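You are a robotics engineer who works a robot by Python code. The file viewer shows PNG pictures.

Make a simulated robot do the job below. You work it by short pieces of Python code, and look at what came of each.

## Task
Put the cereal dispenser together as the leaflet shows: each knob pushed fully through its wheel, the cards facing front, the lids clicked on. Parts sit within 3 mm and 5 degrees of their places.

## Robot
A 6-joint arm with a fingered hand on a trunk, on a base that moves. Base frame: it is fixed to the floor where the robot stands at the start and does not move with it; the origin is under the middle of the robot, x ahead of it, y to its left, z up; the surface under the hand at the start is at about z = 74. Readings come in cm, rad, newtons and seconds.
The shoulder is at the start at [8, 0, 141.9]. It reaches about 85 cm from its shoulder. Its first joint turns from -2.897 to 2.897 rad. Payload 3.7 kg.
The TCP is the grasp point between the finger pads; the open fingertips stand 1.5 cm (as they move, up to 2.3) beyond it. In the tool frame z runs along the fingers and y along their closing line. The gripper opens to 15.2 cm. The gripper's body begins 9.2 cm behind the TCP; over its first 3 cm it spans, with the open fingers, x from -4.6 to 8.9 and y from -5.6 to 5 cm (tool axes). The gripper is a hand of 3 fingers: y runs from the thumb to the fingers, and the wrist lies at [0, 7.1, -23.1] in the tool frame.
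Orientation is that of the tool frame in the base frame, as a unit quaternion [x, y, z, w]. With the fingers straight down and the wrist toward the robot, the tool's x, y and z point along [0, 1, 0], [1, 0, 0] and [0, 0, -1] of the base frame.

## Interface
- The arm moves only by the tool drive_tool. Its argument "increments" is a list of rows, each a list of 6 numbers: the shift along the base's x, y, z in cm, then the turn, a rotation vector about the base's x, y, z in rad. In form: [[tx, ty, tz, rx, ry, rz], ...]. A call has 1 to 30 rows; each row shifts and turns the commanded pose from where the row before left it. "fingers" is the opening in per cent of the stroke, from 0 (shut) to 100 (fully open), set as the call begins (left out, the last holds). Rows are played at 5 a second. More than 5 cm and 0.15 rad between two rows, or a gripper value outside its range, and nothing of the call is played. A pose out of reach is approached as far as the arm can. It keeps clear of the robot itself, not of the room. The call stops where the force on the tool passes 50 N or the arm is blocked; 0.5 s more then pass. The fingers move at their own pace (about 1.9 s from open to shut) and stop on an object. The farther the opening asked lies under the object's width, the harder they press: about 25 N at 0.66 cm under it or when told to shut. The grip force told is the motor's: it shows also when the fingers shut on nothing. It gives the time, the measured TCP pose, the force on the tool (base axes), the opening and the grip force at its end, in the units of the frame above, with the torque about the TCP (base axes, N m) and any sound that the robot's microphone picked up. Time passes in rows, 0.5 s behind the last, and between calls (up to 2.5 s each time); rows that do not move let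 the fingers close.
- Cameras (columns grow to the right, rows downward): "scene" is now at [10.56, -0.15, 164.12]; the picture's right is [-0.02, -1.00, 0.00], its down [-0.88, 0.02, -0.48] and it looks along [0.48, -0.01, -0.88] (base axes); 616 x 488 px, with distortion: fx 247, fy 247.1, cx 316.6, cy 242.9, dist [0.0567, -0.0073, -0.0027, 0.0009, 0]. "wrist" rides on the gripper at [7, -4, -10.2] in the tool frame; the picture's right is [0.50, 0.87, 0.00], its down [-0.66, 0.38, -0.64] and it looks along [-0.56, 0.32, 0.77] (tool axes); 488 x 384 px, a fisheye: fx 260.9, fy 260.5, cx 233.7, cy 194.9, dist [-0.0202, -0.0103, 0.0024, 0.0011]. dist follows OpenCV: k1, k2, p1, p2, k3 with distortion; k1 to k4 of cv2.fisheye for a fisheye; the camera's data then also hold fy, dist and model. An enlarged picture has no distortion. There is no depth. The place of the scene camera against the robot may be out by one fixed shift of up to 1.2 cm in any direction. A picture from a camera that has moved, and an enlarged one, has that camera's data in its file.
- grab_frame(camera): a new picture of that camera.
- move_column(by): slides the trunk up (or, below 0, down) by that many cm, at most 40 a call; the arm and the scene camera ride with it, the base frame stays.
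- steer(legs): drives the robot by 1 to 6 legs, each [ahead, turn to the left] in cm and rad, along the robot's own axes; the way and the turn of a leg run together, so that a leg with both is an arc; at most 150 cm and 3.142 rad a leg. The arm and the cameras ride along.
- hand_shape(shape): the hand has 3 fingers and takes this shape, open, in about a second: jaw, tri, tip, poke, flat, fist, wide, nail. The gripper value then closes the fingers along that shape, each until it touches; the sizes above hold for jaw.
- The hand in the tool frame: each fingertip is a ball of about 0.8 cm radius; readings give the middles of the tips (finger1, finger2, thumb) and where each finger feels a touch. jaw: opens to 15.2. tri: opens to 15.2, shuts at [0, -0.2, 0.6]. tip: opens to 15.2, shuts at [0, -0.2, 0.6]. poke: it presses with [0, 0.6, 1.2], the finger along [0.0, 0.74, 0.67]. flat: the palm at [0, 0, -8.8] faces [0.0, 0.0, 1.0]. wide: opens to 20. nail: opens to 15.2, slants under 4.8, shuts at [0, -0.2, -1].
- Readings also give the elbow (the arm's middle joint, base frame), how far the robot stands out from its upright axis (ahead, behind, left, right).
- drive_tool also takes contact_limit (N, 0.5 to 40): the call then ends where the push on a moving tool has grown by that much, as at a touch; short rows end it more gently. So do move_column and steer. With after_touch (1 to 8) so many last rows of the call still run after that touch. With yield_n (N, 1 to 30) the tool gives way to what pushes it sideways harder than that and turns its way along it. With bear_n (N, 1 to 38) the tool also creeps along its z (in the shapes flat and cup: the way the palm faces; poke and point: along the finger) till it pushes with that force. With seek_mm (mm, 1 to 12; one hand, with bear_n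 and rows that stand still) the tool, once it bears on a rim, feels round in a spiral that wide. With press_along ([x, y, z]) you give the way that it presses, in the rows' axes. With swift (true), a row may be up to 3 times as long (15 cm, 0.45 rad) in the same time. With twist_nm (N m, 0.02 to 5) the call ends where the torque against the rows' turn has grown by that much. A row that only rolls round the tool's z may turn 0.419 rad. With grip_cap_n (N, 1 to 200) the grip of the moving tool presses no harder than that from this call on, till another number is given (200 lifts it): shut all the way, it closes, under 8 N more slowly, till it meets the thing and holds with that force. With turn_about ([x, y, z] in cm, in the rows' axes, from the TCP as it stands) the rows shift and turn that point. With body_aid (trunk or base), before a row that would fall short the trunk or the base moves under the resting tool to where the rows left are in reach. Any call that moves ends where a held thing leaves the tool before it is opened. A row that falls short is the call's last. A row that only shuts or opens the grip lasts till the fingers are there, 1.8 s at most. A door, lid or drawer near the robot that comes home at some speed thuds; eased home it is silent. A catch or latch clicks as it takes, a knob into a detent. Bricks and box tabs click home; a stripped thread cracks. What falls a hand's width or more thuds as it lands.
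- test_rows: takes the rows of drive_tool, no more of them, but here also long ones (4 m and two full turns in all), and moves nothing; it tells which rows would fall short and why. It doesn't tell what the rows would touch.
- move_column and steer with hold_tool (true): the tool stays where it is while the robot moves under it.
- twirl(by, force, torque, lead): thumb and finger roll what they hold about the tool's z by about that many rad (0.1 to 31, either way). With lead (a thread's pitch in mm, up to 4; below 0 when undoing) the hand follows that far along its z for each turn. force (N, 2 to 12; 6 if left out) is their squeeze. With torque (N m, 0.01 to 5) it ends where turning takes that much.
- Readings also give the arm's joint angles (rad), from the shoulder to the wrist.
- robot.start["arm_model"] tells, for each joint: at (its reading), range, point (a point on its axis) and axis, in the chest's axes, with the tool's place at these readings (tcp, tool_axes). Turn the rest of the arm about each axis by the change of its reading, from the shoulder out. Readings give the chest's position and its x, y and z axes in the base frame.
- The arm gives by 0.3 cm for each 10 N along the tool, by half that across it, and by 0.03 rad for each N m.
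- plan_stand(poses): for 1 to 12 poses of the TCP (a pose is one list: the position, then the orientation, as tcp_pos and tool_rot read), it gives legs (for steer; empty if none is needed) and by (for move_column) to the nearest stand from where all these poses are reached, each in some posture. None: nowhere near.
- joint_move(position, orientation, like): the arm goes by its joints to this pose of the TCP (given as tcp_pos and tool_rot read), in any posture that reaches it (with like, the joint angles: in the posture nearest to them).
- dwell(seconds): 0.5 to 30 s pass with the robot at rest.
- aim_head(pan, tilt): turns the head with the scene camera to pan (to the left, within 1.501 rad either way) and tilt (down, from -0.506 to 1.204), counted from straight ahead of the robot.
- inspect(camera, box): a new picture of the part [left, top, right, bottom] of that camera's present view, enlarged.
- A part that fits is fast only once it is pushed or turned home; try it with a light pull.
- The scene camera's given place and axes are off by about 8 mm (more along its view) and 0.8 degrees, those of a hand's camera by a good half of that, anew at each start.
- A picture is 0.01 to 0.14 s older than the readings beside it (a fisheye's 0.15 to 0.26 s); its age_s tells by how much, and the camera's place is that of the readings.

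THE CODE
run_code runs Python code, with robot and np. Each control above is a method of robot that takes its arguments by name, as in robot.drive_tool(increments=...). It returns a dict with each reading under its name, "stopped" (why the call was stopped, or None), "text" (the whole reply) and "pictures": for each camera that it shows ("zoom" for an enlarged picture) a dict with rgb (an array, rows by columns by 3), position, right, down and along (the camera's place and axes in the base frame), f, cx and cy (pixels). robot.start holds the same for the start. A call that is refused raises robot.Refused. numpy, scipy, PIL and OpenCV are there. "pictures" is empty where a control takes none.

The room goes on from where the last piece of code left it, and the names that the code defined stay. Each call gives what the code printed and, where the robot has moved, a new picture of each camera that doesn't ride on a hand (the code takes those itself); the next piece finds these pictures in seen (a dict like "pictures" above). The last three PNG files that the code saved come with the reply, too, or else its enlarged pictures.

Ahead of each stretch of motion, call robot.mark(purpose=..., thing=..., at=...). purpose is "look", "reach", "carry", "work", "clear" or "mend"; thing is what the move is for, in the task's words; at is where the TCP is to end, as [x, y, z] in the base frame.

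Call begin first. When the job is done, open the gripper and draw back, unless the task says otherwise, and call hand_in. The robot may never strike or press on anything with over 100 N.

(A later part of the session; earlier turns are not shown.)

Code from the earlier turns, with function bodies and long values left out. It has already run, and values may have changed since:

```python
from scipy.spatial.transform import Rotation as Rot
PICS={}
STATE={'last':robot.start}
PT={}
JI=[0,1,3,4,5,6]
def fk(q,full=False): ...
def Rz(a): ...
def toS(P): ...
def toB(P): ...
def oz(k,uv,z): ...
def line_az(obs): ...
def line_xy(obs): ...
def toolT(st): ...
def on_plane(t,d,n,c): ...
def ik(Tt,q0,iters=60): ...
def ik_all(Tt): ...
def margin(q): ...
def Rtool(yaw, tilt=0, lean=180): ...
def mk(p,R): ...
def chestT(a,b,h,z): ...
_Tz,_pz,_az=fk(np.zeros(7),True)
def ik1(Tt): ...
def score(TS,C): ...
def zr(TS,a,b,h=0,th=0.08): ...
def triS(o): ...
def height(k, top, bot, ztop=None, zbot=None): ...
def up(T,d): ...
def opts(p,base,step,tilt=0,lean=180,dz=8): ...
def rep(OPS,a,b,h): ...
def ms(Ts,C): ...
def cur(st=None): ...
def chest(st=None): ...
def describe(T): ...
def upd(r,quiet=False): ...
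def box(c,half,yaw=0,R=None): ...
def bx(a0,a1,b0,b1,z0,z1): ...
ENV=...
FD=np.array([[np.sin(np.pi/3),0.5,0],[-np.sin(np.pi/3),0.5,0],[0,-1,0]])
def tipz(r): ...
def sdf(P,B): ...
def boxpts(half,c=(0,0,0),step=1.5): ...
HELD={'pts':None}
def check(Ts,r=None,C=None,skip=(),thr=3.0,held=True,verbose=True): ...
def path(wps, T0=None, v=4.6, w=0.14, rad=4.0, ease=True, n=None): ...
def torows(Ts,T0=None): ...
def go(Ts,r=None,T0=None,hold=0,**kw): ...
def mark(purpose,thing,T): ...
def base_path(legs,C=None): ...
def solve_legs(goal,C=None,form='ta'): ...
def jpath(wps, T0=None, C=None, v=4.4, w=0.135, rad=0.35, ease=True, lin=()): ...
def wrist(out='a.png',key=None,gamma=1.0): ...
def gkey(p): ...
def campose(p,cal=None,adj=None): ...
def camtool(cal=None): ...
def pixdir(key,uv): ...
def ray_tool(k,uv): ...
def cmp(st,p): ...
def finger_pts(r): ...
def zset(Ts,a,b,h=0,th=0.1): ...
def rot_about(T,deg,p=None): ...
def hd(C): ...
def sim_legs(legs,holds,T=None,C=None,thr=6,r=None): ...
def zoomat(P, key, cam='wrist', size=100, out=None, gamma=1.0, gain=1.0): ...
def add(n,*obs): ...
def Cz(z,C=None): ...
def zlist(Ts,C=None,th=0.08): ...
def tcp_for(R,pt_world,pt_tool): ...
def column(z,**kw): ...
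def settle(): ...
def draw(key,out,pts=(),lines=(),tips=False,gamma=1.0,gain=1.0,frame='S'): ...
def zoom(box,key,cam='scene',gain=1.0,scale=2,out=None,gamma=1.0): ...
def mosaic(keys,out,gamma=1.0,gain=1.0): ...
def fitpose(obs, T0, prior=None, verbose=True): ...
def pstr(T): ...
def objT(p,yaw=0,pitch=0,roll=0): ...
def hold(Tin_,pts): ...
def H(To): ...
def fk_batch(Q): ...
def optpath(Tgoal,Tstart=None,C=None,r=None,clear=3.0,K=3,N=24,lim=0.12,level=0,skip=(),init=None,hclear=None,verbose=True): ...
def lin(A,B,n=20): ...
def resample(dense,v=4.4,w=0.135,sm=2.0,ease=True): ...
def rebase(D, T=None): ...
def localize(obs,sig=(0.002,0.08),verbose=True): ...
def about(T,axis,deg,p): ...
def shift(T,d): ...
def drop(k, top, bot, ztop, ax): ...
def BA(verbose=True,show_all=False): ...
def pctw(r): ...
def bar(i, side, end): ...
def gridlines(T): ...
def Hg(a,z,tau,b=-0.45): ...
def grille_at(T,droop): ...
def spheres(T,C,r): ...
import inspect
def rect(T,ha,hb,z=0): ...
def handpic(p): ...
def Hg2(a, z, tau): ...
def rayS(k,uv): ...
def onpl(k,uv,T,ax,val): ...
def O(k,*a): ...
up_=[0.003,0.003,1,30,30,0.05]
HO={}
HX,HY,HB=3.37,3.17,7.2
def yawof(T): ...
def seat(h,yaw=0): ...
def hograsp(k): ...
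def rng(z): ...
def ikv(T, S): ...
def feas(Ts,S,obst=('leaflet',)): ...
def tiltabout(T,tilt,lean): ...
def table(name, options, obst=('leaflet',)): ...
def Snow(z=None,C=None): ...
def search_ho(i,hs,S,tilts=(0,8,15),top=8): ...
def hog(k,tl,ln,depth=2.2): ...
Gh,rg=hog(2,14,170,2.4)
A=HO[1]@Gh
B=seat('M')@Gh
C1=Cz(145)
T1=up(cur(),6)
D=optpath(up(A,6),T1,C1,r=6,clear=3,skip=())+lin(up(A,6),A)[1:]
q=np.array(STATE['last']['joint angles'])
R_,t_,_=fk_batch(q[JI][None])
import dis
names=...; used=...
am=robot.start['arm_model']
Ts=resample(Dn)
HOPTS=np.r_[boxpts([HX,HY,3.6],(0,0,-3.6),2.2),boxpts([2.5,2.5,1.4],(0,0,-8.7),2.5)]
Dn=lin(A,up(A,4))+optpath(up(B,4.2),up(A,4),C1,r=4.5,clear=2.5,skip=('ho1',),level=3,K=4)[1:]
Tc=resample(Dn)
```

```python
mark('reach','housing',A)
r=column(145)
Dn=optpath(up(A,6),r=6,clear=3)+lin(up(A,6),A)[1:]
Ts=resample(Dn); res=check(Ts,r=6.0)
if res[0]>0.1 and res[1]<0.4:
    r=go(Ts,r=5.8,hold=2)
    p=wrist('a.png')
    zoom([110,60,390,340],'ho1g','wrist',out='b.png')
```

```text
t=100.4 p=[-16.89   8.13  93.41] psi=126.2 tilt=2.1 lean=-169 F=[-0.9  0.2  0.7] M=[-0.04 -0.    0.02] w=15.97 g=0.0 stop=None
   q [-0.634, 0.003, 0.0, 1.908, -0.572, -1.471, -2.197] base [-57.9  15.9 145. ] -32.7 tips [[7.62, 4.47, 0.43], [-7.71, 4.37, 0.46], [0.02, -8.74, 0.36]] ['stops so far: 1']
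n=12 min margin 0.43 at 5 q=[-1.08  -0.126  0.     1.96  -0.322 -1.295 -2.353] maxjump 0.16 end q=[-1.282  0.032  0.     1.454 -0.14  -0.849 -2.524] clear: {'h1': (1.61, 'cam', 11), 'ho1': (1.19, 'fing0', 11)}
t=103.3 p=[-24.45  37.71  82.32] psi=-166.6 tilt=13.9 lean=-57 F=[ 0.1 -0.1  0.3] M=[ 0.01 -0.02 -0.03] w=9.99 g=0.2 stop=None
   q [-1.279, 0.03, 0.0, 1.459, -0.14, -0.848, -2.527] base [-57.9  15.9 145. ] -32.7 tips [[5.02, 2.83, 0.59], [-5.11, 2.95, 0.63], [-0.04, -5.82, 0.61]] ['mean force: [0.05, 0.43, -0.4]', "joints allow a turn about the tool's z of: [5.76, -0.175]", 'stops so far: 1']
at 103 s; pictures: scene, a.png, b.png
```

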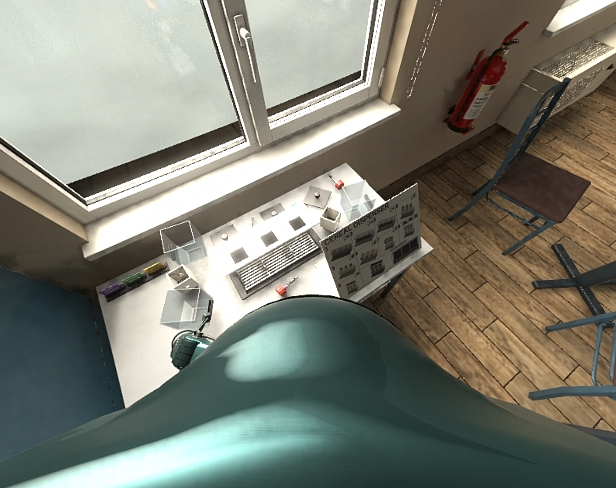

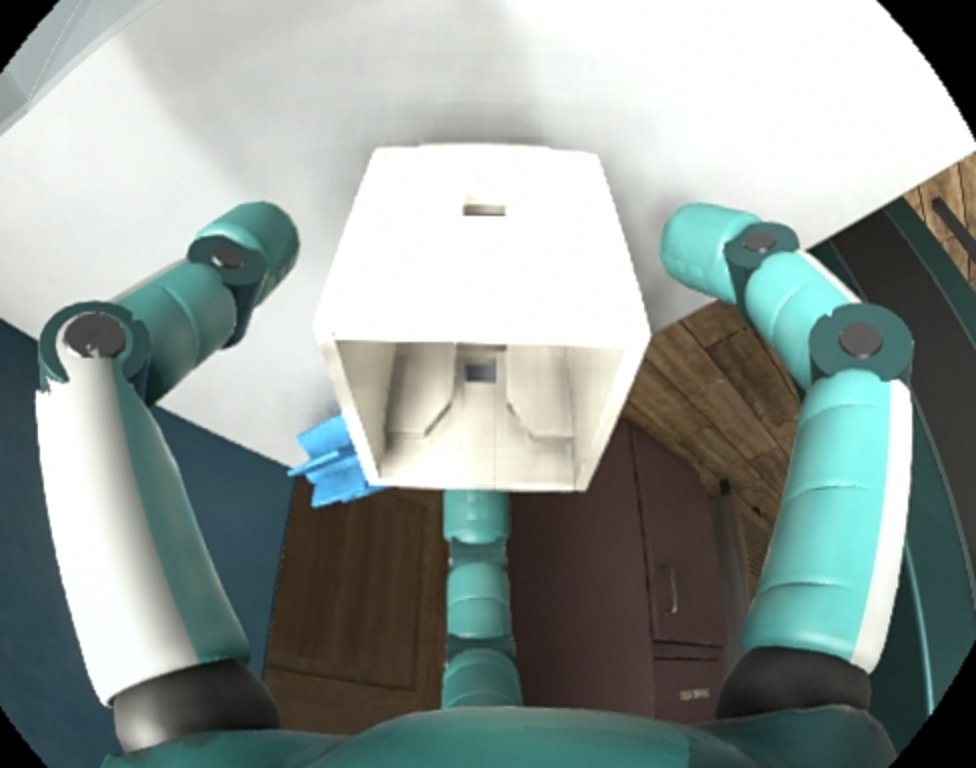

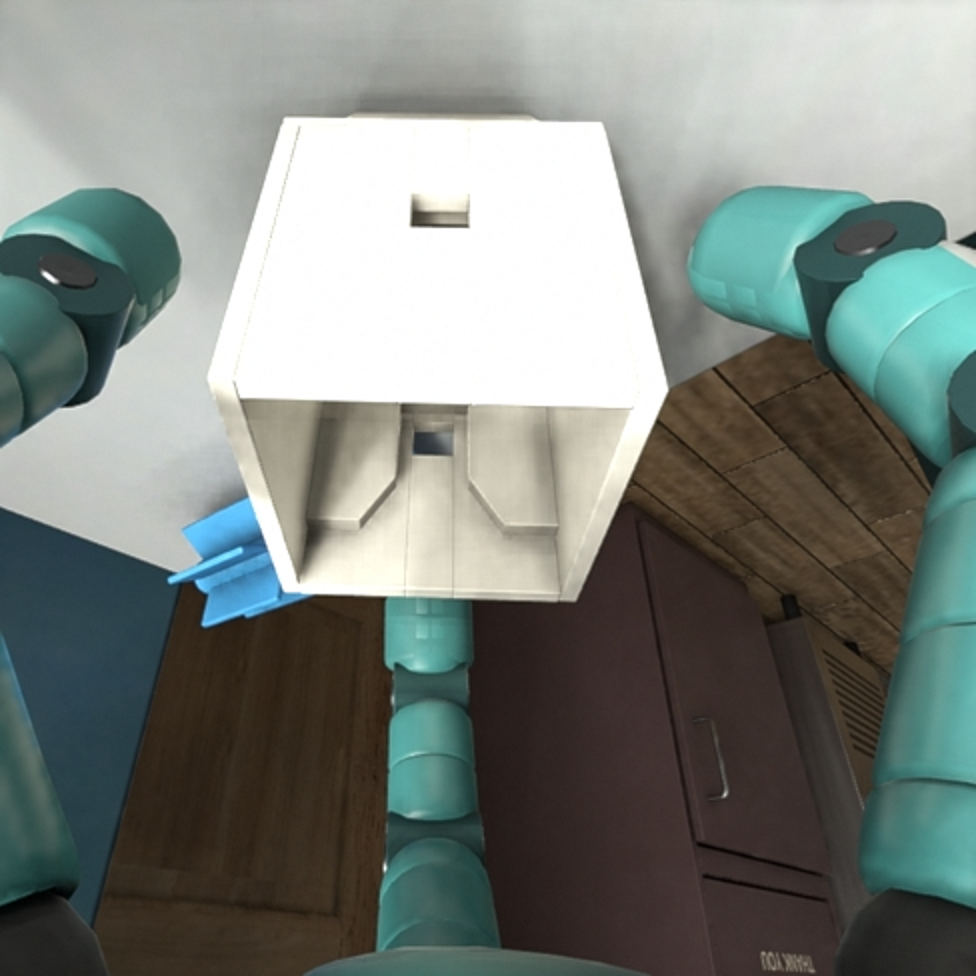

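```python
obs=O('ho1g',((208,380),[-HX,-HY,0]),((668,387),[-HX,HY,0]),((283,593),[HX,-HY,0]),((576,602),[HX,HY,0]),((283,118),[-HX,-HY,-HB]),((602,122),[-HX,HY,-HB]))
Hf=fitpose(obs,HO[1])
Th=handpic(PICS['ho1g']); rel=np.linalg.inv(Hf)@Th
print(rel[:3,3],Gh[:3,3],np.degrees(Rot.from_matrix(rel[:3,:3]@Gh[:3,:3].T).as_rotvec()))
if np.linalg.norm((rel[:3,3]-Gh[:3,3])[:2])<0.2:
    mark('reach','housing',cur())
    r=go([cur()]*3,r=3.9,grip_cap_n=12)
    print(r['text'])
    zoom([110,60,390,340],'ho1h','wrist',out='b.png')
```

```text
fit p=[-24.97  37.95  84.28] yaw=133.54 pitch=-0.38 roll=-0.26 res [1.4, 1.5, 1.3, 0.4, 0.7, 1.6] sd deg [0.25 0.25 0.28] cm [0.02 0.03 0.03]
[-0.509 -0.013 -1.734] [-0.545  0.025 -1.818] [ 0.228  0.394 -0.084]
t=104.8 p=[-24.47  37.65  82.31] psi=-166.7 tilt=13.8 lean=-58 F=[ 0.2 -0.4  0.4] M=[-0.01 -0.03  0.02] w=7.14 g=12.5 stop=None
   q [-1.279, 0.028, 0.0, 1.459, -0.143, -0.846, -2.525] base [-57.9  15.9 145. ] -32.7 tips [[3.7, 2.21, 0.62], [-3.78, 2.15, 0.57], [-0.11, -4.41, 0.57]] ['mean force: [-0.09, 0.03, -0.11]', 'touch: [[3.53, 1.71, 0.55], [-3.33, 1.92, 0.42], [0.32, -3.9, 0.54]]', "joints allow a turn about the tool's z of: [5.76, -0.175]", 'stops so far: 1']
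t: 104.8
tcp_pos: [50.05, 37.15, 82.31]
tool_rot: [-0.679, 0.724, 0.106, 0.056]
wrist_force: [0.1, -0.4, 0.4]
mean force: [-0.09, 0.03, -0.11]
moment: [-0.02, -0.03, 0.02]
width: 7.14
grasp_force: 12.5
shape: wide
fingertips: [[3.7, 2.21, 0.62], [-3.78, 2.15, 0.57], [-0.11, -4.41, 0.57]]
touch: [[3.53, 1.71, 0.55], [-3.33, 1.92, 0.42], [0.32, -3.9, 0.54]]
joint angles: [-1.279, 0.028, 0.0, 1.459, -0.143, -0.846, -2.525]
elbow: [20.93, 21.95, 110.95]
joints allow a turn about the tool's z of: [5.76, -0.175]
trunk travel left (down, up): [-81.1, 2.9]
robot x, y, heading: [11.71, 26.1, -0.864]
stands out: [29.6, 26.8, 42.5, 30.4]
chest position: [11.72, 26.09, 145.0]
chest axes: [[0.648, -0.7616, 0.0], [0.7616, 0.648, -0.0001], [0.0001, 0.0001, 1.0]]
head pan, tilt: [-0.024, 1.073]
stops so far: 1
at 105 s; pictures: scene, b.png
```

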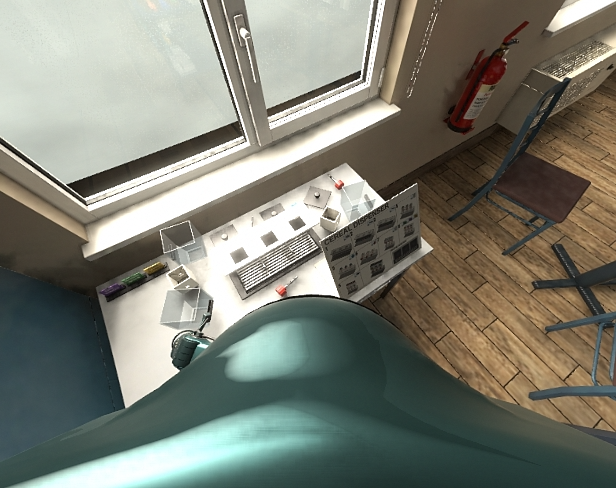

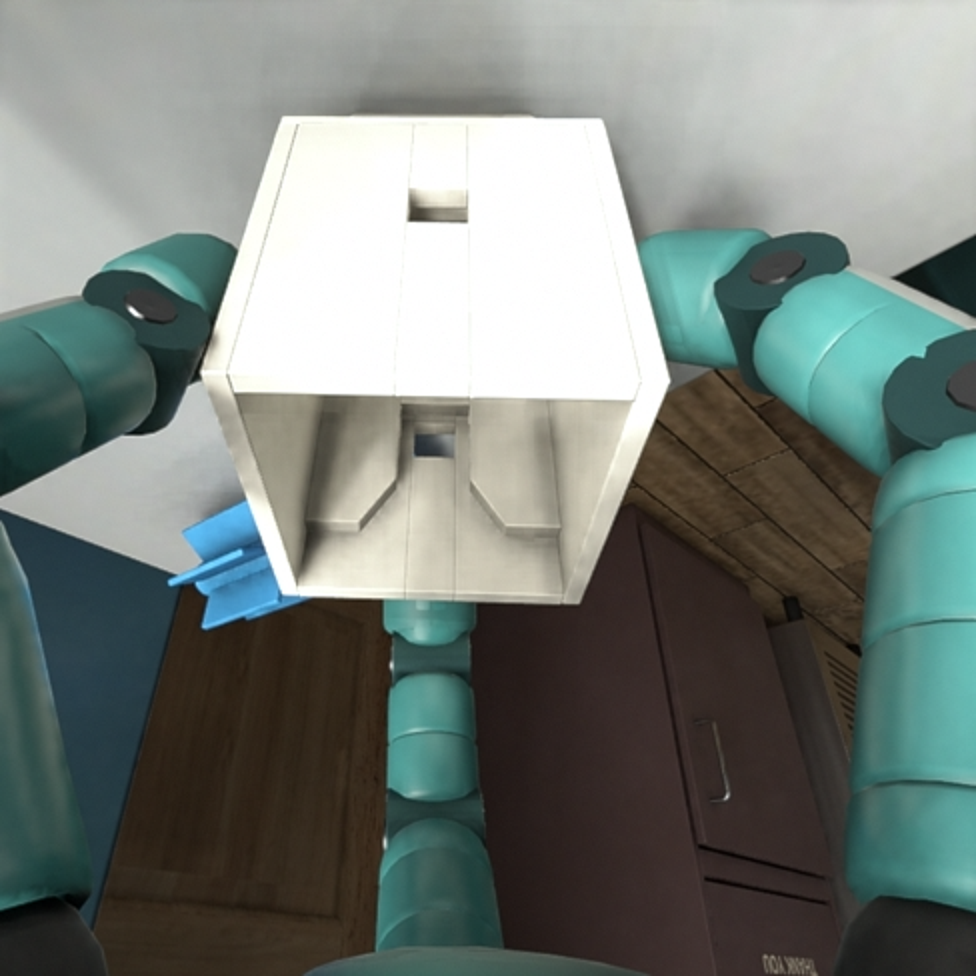

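```python
obs=O('ho1h',((202,371),[-HX,-HY,0]),((671,378),[-HX,HY,0]),((281,596),[HX,-HY,0]),((580,604),[HX,HY,0]),((281,116),[-HX,-HY,-HB]),((602,118),[-HX,HY,-HB]))
Hf=fitpose(obs,HO[1]); Th=handpic(PICS['ho1h'])
hold(np.linalg.inv(Th)@Hf,HOPTS); del ENV['ho1']
B=H(seat('M'))
Dn=lin(cur(),up(cur(),4))+optpath(up(B,4.0),up(cur(),4),r=4.5,clear=2.5,level=3,K=4)[1:]
Tc=resample(Dn); res=check(Tc,r=4.5)
if res[0]>0.1 and res[1]<0.4:
    mark('carry','housing',B)
    r=go(Tc,hold=2)
    p=wrist('a.png')
    zoom([110,30,390,310],'ho1p','wrist',out='b.png')
    zoomat([-0.3,-0.55,89],'ho1ps','scene',size=60,out='c.png')
```

```text
fit p=[-24.6   37.85  84.3 ] yaw=133.89 pitch=-1.27 roll=-0.27 res [0.8, 0.8, 1.3, 0.3, 1.0, 1.5] sd deg [0.24 0.25 0.27] cm [0.02 0.02 0.03]
n=20 min margin 0.21 at 16 q=[-0.546  0.478  0.     1.396 -0.674 -1.797 -1.435] maxjump 0.16 end q=[-0.468  0.634  0.     1.067 -0.659 -1.772 -1.178] clear: {'table*': (2.44, 'held', 0), 'h1': (2.42, 'fing2', 2), 'top*': (1.1, 'held', 19), 'back*': (2.07, 'held', 19)}
t=109.7 p=[-0.46 -0.49 96.59] psi=59.8 tilt=12.5 lean=170 F=[-0.  -0.5 -1.2] M=[-0.    0.01 -0.02] w=7.08 g=12.2 stop=None
   q [-0.466, 0.639, 0.0, 1.061, -0.656, -1.768, -1.183] base [-57.9  15.9 145. ] -32.7 tips [[3.7, 2.21, 0.62], [-3.73, 2.16, 0.61], [0.04, -4.28, 0.62]] ['mean force: [0.17, 0.17, -1.54]', 'touch: [[3.47, 1.69, 0.6], [-3.29, 1.93, 0.41], [0.28, -3.9, 0.56]]', "joints allow a turn about the tool's z of: [4.189, -1.745]", 'stops so far: 1']
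at 110 s; pictures: scene, a.png, b.png, c.png
```

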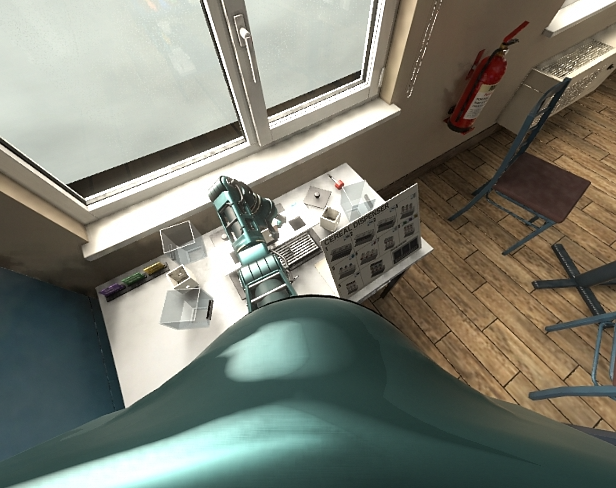

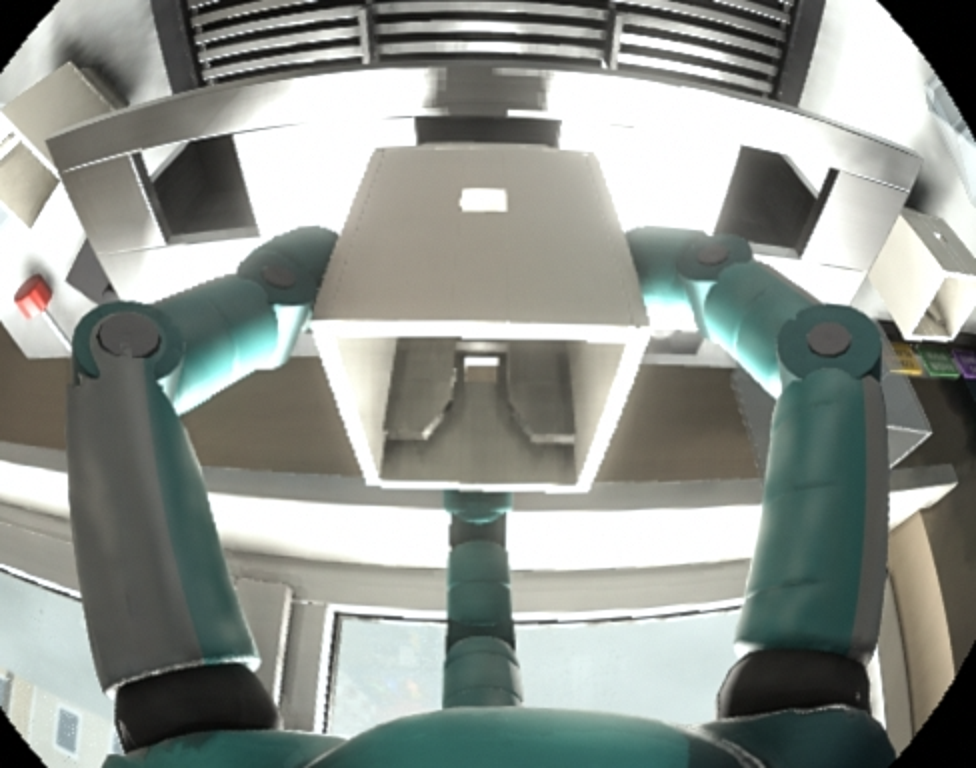

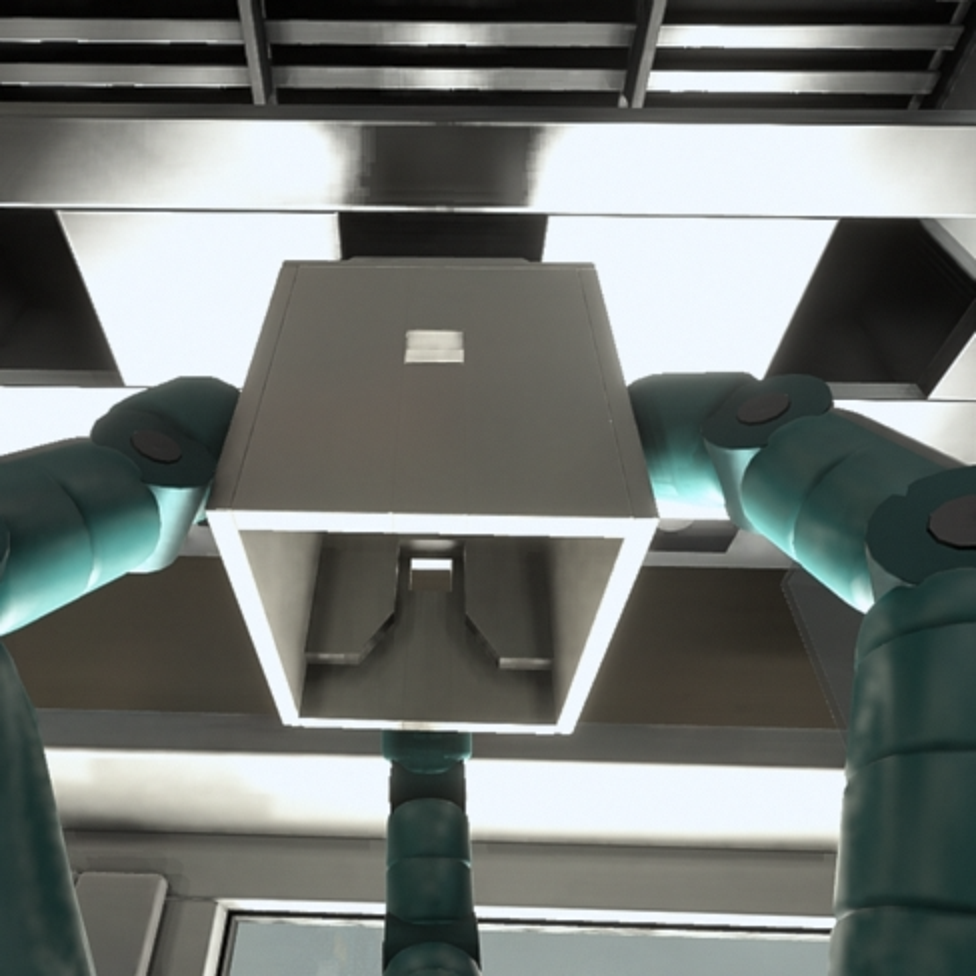

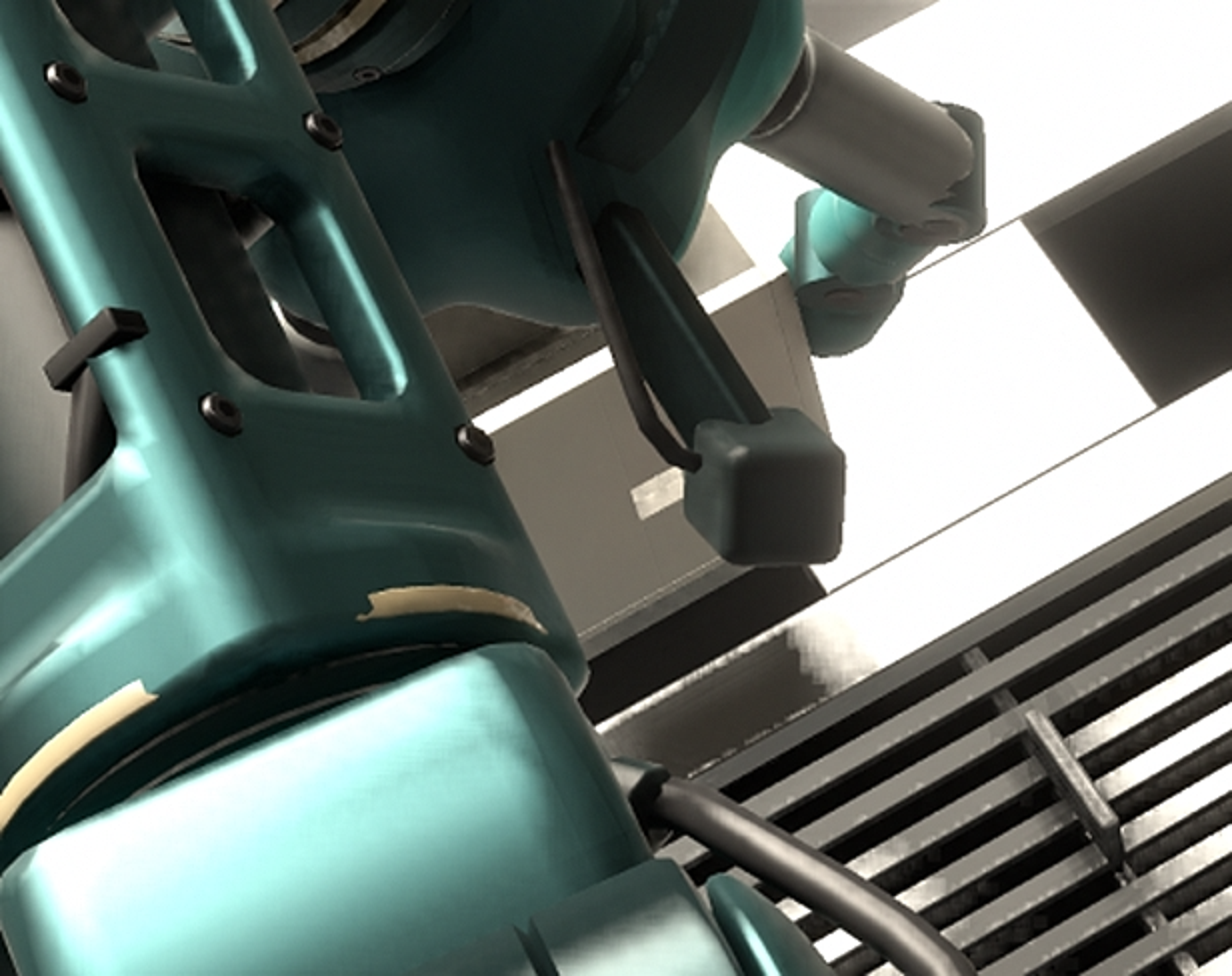

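```python
obs=O('ho1p',((208,510),[-HX,-HY,0]),((659,518),[-HX,HY,0]),((283,722),[HX,-HY,0]),((573,732),[HX,HY,0]),((283,262),[-HX,-HY,-HB]),((594,264),[-HX,HY,-HB]))
Hf=fitpose(obs,cur()@HELD['T']); Th=handpic(PICS['ho1p']); print(describe(Th),pstr(Th@HELD['T']))
for uv in [(337,212),(549,215),(56,209),(124,386),(838,219),(931,398),(200,120),(800,125)]: print(uv,oz('ho1p',uv,87.11).round(2))
for uv in [(830,594),(1157,407),(1022,216)]: print(uv,oz('ho1ps',uv,87.11).round(2))
for uv in [(340,259),(530,259)]: print(onpl('ho1p',uv,Hf,0,-2.52))
```

```text
fit p=[-0.24 -0.46 98.3 ] yaw=0.28 pitch=0.50 roll=0.33 res [0.4, 0.3, 3.2, 2.0, 2.1, 1.5] sd deg [0.27 0.24 0.28] cm [0.03 0.02 0.03]
p=[-0.67 -0.47 96.58] psi=59.8 tilt=12.5 lean=170 p=[-0.33 -0.47 98.4 ] yaw=0.25 pitch=-0.03 roll=0.20
(337, 212) [-2.98 -2.98 87.11]
(549, 215) [-2.95  2.34 87.11]
(56, 209) [ -2.99 -10.14  87.11]
(124, 386) [  2.21 -10.23  87.11]
(838, 219) [-2.92  9.51 87.11]
(931, 398) [ 2.23 14.9  87.11]
(200, 120) [-4.92 -5.95 87.11]
(800, 125) [-4.89  7.67 87.11]
(830, 594) [-2.88 -2.93 87.11]
(1157, 407) [ -2.84 -10.11  87.11]
(1022, 216) [  2.34 -10.22  87.11]
[-2.52 -2.29 -9.04]
[-2.52  2.14 -9.12]
at 110 s; pictures: none, as the robot has not moved
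```

```python
HOLE={'L':np.array([-0.29,12.15]),'M':np.array([-0.33,-0.33]),'R':np.array([-0.37,-12.82])}
hold(np.linalg.inv(Th)@Hf,HOPTS)
B=H(seat('M'))
Ts=path([up(B,2.8),up(B,0.6)],T0=Th,v=1.2,rad=0.5,ease=False)+[up(B,0.3),B,up(B,-0.2)]
r=go(Ts,T0=Th,contact_limit=5,hold=1)
print(describe(B))
zoom([110,30,390,310],'ho1q','wrist',out='b.png')
```

```text
t=112.3 p=[-0.56 -0.4  92.62] psi=59.2 tilt=13.0 lean=169 F=[0.4 0.1 2.8] M=[-0.02  0.01 -0.02] w=7.07 g=12.0 stop=None
   q [-0.469, 0.646, 0.0, 0.892, -0.646, -1.639, -1.07] base [-58.   15.9 145. ] -32.6 tips [[3.7, 2.21, 0.62], [-3.73, 2.16, 0.61], [0.04, -4.28, 0.62]] ['touch: [[3.51, 1.74, 0.66], [-3.26, 1.93, 0.51], [0.3, -3.82, 0.61]]', "joints allow a turn about the tool's z of: [1.047, -1.745]", 'stops so far: 1']
p=[-0.74 -0.34 92.58] psi=59.4 tilt=13.1 lean=169
at 112 s; pictures: scene, b.png
```

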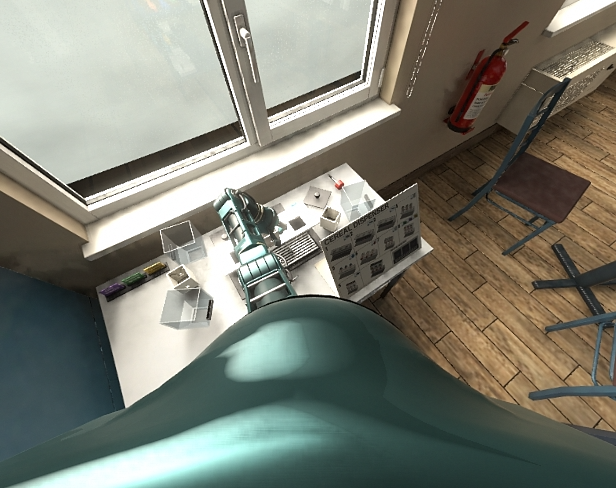

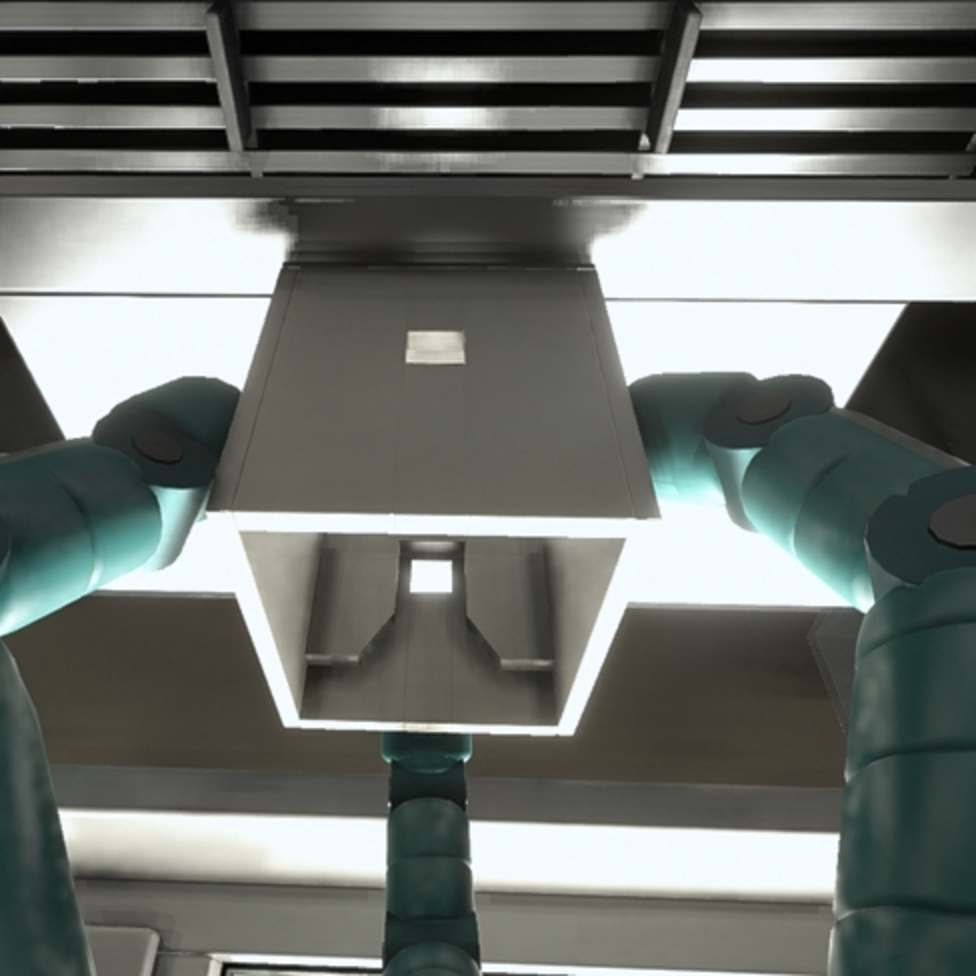

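```python
obs=O('ho1q',((208,511),[-HX,-HY,0]),((661,519),[-HX,HY,0]),((284,725),[HX,-HY,0]),((574,734),[HX,HY,0]),((284,263),[-HX,-HY,-HB]),((595,266),[-HX,HY,-HB]))
Hf=fitpose(obs,cur()@HELD['T']); HELD['pts']=None
def hobox(h): return box([*HOLE[h],90.7],[HX,HY,3.6],0)
ENV['HM']=hobox('M')
for tl,ln in((15,210),(12,210),(10,200),(15,180)):
    Gh,rg=hog(5,tl,ln,2.4); A=HO[2]@Gh; B=seat('L')@Gh
    print(tl,ln,zlist([A,up(A,7),B,up(B,5)]))
    check([up(A,6),up(A,3),A],r=5.8,C=Cz(130)); check([up(B,4),B],r=5.8,C=Cz(130))
```

```text
fit p=[-0.29 -0.37 94.37] yaw=-0.31 pitch=-0.26 roll=-0.03 res [0.4, 0.3, 2.2, 1.8, 1.6, 1.7] sd deg [0.27 0.24 0.28] cm [0.03 0.02 0.03]
15 210 [(118, 0.1), (120, 0.15), (122, 0.2), (124, 0.25), (126, 0.31), (128, 0.36), (130, 0.35), (132, 0.26), (134, 0.16)]
n=3 min margin 0.35 at 2 q=[-0.997  0.692  0.     0.925 -0.59  -0.967 -2.011] maxjump 0.12 end q=[-0.997  0.692  0.     0.925 -0.59  -0.967 -2.011] clear: {'ho2': (0.74, 'fing0', 2), 'h2': (-0.03, 'fing2', 2), 'h1': (2.15, 'body', 2)}
n=2 min margin 0.38 at 0 q=[-0.577  0.483  0.     1.892 -0.237 -1.547 -2.622] maxjump 0.13 end q=[-0.577  0.416  0.     1.83  -0.239 -1.421 -2.591] clear: {'top': (2.51, 'fing0', 1)}
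12 210 [(120, 0.12), (122, 0.17), (124, 0.23), (126, 0.28), (128, 0.34), (130, 0.27), (132, 0.18)]
n=3 min margin 0.27 at 2 q=[-1.001  0.745  0.     0.84  -0.594 -0.985 -2.02 ] maxjump 0.13 end q=[-1.001  0.745  0.     0.84  -0.594 -0.985 -2.02 ] clear: {'ho2': (0.81, 'fing0', 2), 'h2': (-0.12, 'fing2', 2), 'h1': (2.45, 'body', 2)}
n=2 min margin 0.36 at 0 q=[-0.591  0.514  0.     1.853 -0.264 -1.582 -2.64 ] maxjump 0.12 end q=[-0.591  0.448  0.     1.793 -0.266 -1.46  -2.607] clear: {'top': (2.81, 'fing0', 1)}
10 200 [(120, 0.12), (122, 0.17), (124, 0.22), (126, 0.28), (128, 0.29), (130, 0.21), (132, 0.12)]
n=3 min margin 0.21 at 2 q=[-1.017  0.784  0.     0.767 -0.641 -0.994 -2.   ] maxjump 0.14 end q=[-1.017  0.784  0.     0.767 -0.641 -0.994 -2.   ] clear: {'ho2': (0.84, 'fing0', 1), 'h2': (-0.13, 'fing2', 2), 'h1': (2.37, 'body', 2)}
n=2 min margin 0.35 at 0 q=[-0.616  0.526  0.     1.835 -0.316 -1.591 -2.655] maxjump 0.12 end q=[-0.616  0.461  0.     1.775 -0.317 -1.472 -2.616] clear: {}
15 180 [(116, 0.11), (118, 0.15), (120, 0.2), (122, 0.25), (124, 0.28), (126, 0.3), (128, 0.33), (130, 0.28), (132, 0.19), (134, 0.09)]
n=3 min margin 0.28 at 2 q=[-1.057  0.717  0.     0.853 -0.777 -0.988 -1.917] maxjump 0.13 end q=[-1.057  0.717  0.     0.853 -0.777 -0.988 -1.917] clear: {'ho2': (0.76, 'fing2', 2), 'h1': (1.08, 'body', 2), 'h2': (0.19, 'fing2', 2)}
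n=2 min margin 0.36 at 0 q=[-0.654  0.457  0.     1.908 -0.395 -1.502 -2.637] maxjump 0.12 end q=[-0.654  0.392  0.     1.842 -0.402 -1.381 -2.586] clear: {'top': (2.71, 'fing0', 1)}
at 112 s; pictures: none, as the robot has not moved
```

```python
for n in ('h1','h2'): print([toS(PT[n+c]).round(2).tolist() for c in 'abcd'],ENV[n][0],yawof(ENV[n][2]))
for k in (3,4,5,6):
    out=[]
    for tl in (0,8,14,20):
        for ln in (range(120,300,30) if tl else [0]):
            Gh,rg=hog(k,tl,ln,2.4); A=HO[2]@Gh; B=seat('L')@Gh
            ma,qa=feas([A,up(A,3)],Snow(np.arange(104,148,2))); mb,qb=feas([B,up(B,4)],Snow(np.arange(104,148,2)))
            if min(ma.max(),mb.max())<0.1 or abs(qa[ma.argmax(),6]-qb[mb.argmax(),6])>3: continue
            c=check([up(A,6),up(A,3),A],r=5.6,C=Cz(104+2*ma.argmax()),verbose=False)[2]
            cl=min([c.get((n,'r'),(3,))[0] for n in('h1','h2')])
            out.append((round(cl,2),tl,ln,round(ma.max(),2),104+2*ma.argmax(),round(mb.max(),2),104+2*mb.argmax(),round(np.minimum(ma,mb).max(),2),104+2*np.minimum(ma,mb).argmax()))
    print(k); 
    for o in sorted(out,reverse=True)[:7]: print('  ',[float(x) for x in o])
```

```text
[[-9.78, 41.63, 90.32], [-14.99, 32.6, 90.32], [-5.96, 27.36, 90.31], [-0.76, 36.43, 90.32]] [-7.7 34.6 82.2] -119.99999999999999
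[[12.91, 32.99, 90.32], [11.26, 22.66, 90.32], [21.5, 20.95, 90.31], [23.23, 31.22, 90.31]] [17.45 27.1  82.2 ] 80.7
3
   [-0.74, 20.0, 240.0, 0.17, 118.0, 0.39, 146.0, -0.12, 128.0]
   [-0.88, 14.0, 210.0, 0.12, 116.0, 0.38, 146.0, -0.13, 126.0]
   [-1.24, 20.0, 210.0, 0.22, 122.0, 0.43, 146.0, -0.05, 128.0]
   [-2.17, 20.0, 180.0, 0.18, 118.0, 0.42, 146.0, -0.04, 126.0]
4
   [1.19, 20.0, 240.0, 0.44, 120.0, 0.69, 146.0, 0.15, 128.0]
   [1.15, 14.0, 240.0, 0.34, 116.0, 0.65, 146.0, 0.08, 126.0]
   [1.03, 8.0, 240.0, 0.24, 110.0, 0.55, 144.0, -0.0, 122.0]
   [0.8, 8.0, 210.0, 0.28, 112.0, 0.6, 146.0, 0.03, 122.0]
   [0.69, 8.0, 270.0, 0.11, 108.0, 0.52, 144.0, -0.06, 120.0]
   [0.63, 14.0, 210.0, 0.4, 118.0, 0.69, 146.0, 0.14, 126.0]
   [0.59, 14.0, 270.0, 0.2, 108.0, 0.53, 144.0, -0.05, 122.0]
5
   [0.34, 20.0, 120.0, 0.44, 106.0, 0.66, 146.0, 0.12, 122.0]
   [0.29, 14.0, 150.0, 0.57, 116.0, 0.63, 146.0, 0.26, 126.0]
   [0.27, 20.0, 210.0, 0.76, 122.0, 0.53, 146.0, 0.41, 130.0]
   [0.27, 14.0, 180.0, 0.65, 120.0, 0.59, 146.0, 0.33, 128.0]
   [0.22, 20.0, 180.0, 0.72, 122.0, 0.67, 146.0, 0.37, 130.0]
   [0.11, 14.0, 120.0, 0.43, 108.0, 0.62, 146.0, 0.16, 122.0]
   [0.07, 14.0, 210.0, 0.65, 120.0, 0.52, 146.0, 0.36, 128.0]
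6
at 112 s; pictures: none, as the robot has not moved
```

```python
for n,yw in (('h1',60),('h2',80.7)):
    c=np.mean([toS(PT[n+x]) for x in 'abcd'],0); ENV[n]=box([c[0],c[1],82.2],[5.25,5.25,8.12],yw)
best=[]
for tl in (8,11,14):
    for ln in (215,225,235,245):
        Gh,rg=hog(4,tl,ln,2.3); A=HO[2]@Gh
        m,j,c=check([up(A,9),up(A,6),up(A,3),A],r=5.4,C=Cz(121),verbose=False); print(tl,ln,round(score(A,Cz(121))[0],2),round(score(A,Cz(124))[0],2),{k[0]:v[0] for k,v in c.items()})
```

```text
8 215 0.11 0.02 {'h1': 0.98, 'h2': 1.12, 'ho2': 0.66}
8 225 0.1 0.01 {'h1': 1.09, 'h2': 1.02, 'ho2': 0.65}
8 235 0.08 -0.08 {'h1': 1.2, 'h2': 0.91, 'ho2': 0.64}
8 245 0.04 -0.11 {'h1': 1.31, 'h2': 0.8, 'ho2': 0.64}
11 215 0.22 0.13 {'h1': 0.91, 'h2': 1.29, 'ho2': 0.63}
11 225 0.2 0.12 {'h1': 1.05, 'h2': 1.14, 'ho2': 0.62}
11 235 0.17 0.09 {'h1': 1.2, 'h2': 0.99, 'ho2': 0.6}
11 245 0.13 0.05 {'h1': 1.35, 'h2': 0.84, 'ho2': 0.59}
14 215 0.33 0.24 {'h1': 0.84, 'h2': 1.35, 'ho2': 0.6}
14 225 0.31 0.22 {'h1': 1.01, 'h2': 1.26, 'ho2': 0.57}
14 235 0.27 0.18 {'h1': 1.2, 'h2': 1.07, 'ho2': 0.55}
14 245 0.21 0.13 {'h1': 1.39, 'h2': 0.88, 'ho2': 0.54}
at 112 s; pictures: none, as the robot has not moved
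```

```python
Gh,rg=hog(4,14,230,2.3); A=HO[2]@Gh; Tc0=cur(); Ah=up(A,22)
Dn=lin(Tc0,up(Tc0,4))+optpath(Ah,up(Tc0,4),r=5.4,clear=2.5,K=3)[1:]
Ts=[Tc0]+resample(Dn); res=check(Ts,r=5.4)
if res[0]>0.1 and res[1]<0.4:
    mark('clear','housing',up(Tc0,4))
    r=go(Ts[:3],r=5.4) if False else None
    mark('reach','housing',A)
    r=go(Ts,r=5.4,hold=2)
    p=wrist('a.png')
    zoomat([6.26,33.8,82],'ho2g','wrist',size=130,out='b.png')
```

```text
n=12 min margin 0.22 at 2 q=[-0.52   0.648  0.     1.091 -0.671 -1.785 -1.225] maxjump 0.12 end q=[-1.003  0.919  0.     0.797 -0.576 -1.412 -1.655] clear: {'HM': (0.61, 'fing0', 0)}
t=117.2 p=[  6.5   33.72 104.13] psi=124.3 tilt=14.1 lean=-125 F=[-0.1  0.2  0. ] M=[-0.01 -0.01  0.03] w=9.18 g=0.0 stop=None
   q [-1.0, 0.915, 0.0, 0.796, -0.572, -1.408, -1.649] base [-57.9  15.9 145. ] -32.7 tips [[4.73, 2.7, 0.67], [-4.71, 2.72, 0.61], [-0.01, -5.32, 0.59]] ['mean force: [0.11, 0.23, -0.02]', "joints allow a turn about the tool's z of: [0.349, -1.047]", 'stops so far: 1']
at 117 s; pictures: scene, a.png, b.png
```

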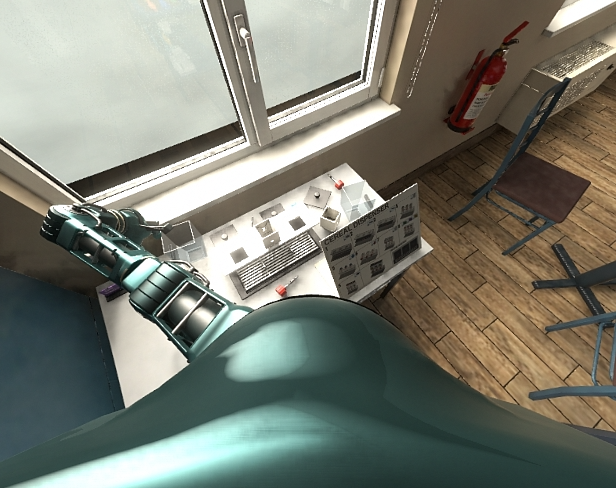

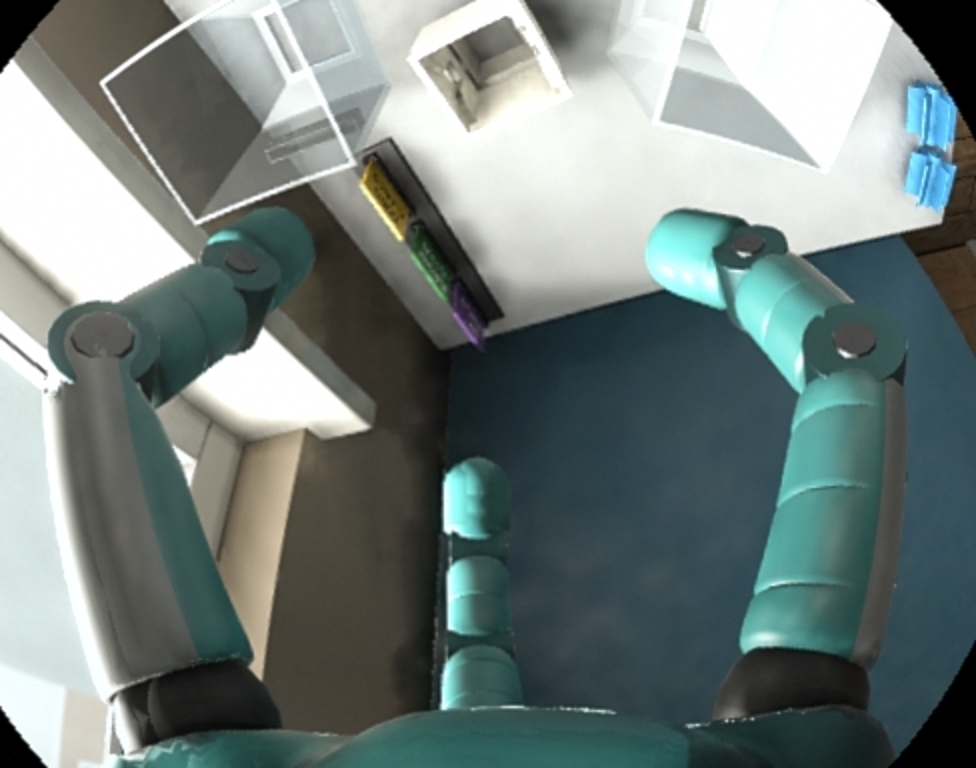

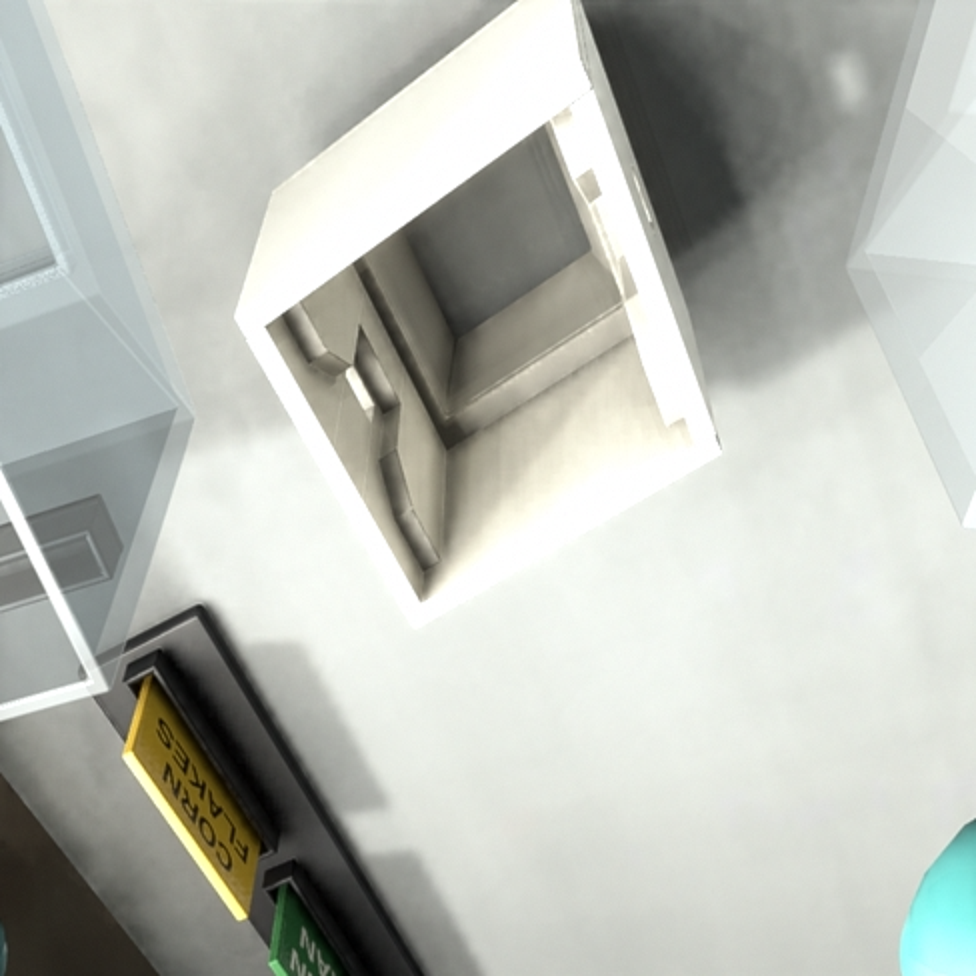

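```python
obs=O('ho2g',((235,317),[HX,-HY,0]),((416,631),[HX,HY,0]),((721,452),[-HX,HY,0]),((592,88),[-HX,-HY,0]),((274,190),[HX,-HY,-HB]))
Hf=fitpose(obs,HO[2],prior=up_); print(pstr(HO[2])); Th=handpic(PICS['ho2g']); print(describe(Th),describe(up(A,22)))
print('h2 corner',oz('ho2g',(107,692),90.32))
zoom([165,60,265,180],'cardsA','wrist',out='a.png',gamma=0.8)
zoom([30,0,210,125],'h2A','wrist',out='b.png',gamma=1.0)
zoom([425,25,488,115],'w12A','wrist',out='c.png',gamma=1.0)
```

```text
fit p=[ 6.07 33.83 84.11] yaw=3.62 pitch=-0.02 roll=-0.30 res [6.0, 2.5, 11.8, 13.2, 2.4] sd deg [0.15 0.15 0.2 ] cm [0.02 0.02 0.04]
p=[ 6.26 33.83 84.18] yaw=4.61 pitch=0.00 roll=0.00
p=[  6.39  33.58 104.19] psi=124.3 tilt=14.2 lean=-125 p=[  6.58  33.74 104.46] psi=124.6 tilt=14.0 lean=-125
h2 corner [12.959 33.144 90.32 ]
at 117 s; pictures: a.png, b.png, c.png
```

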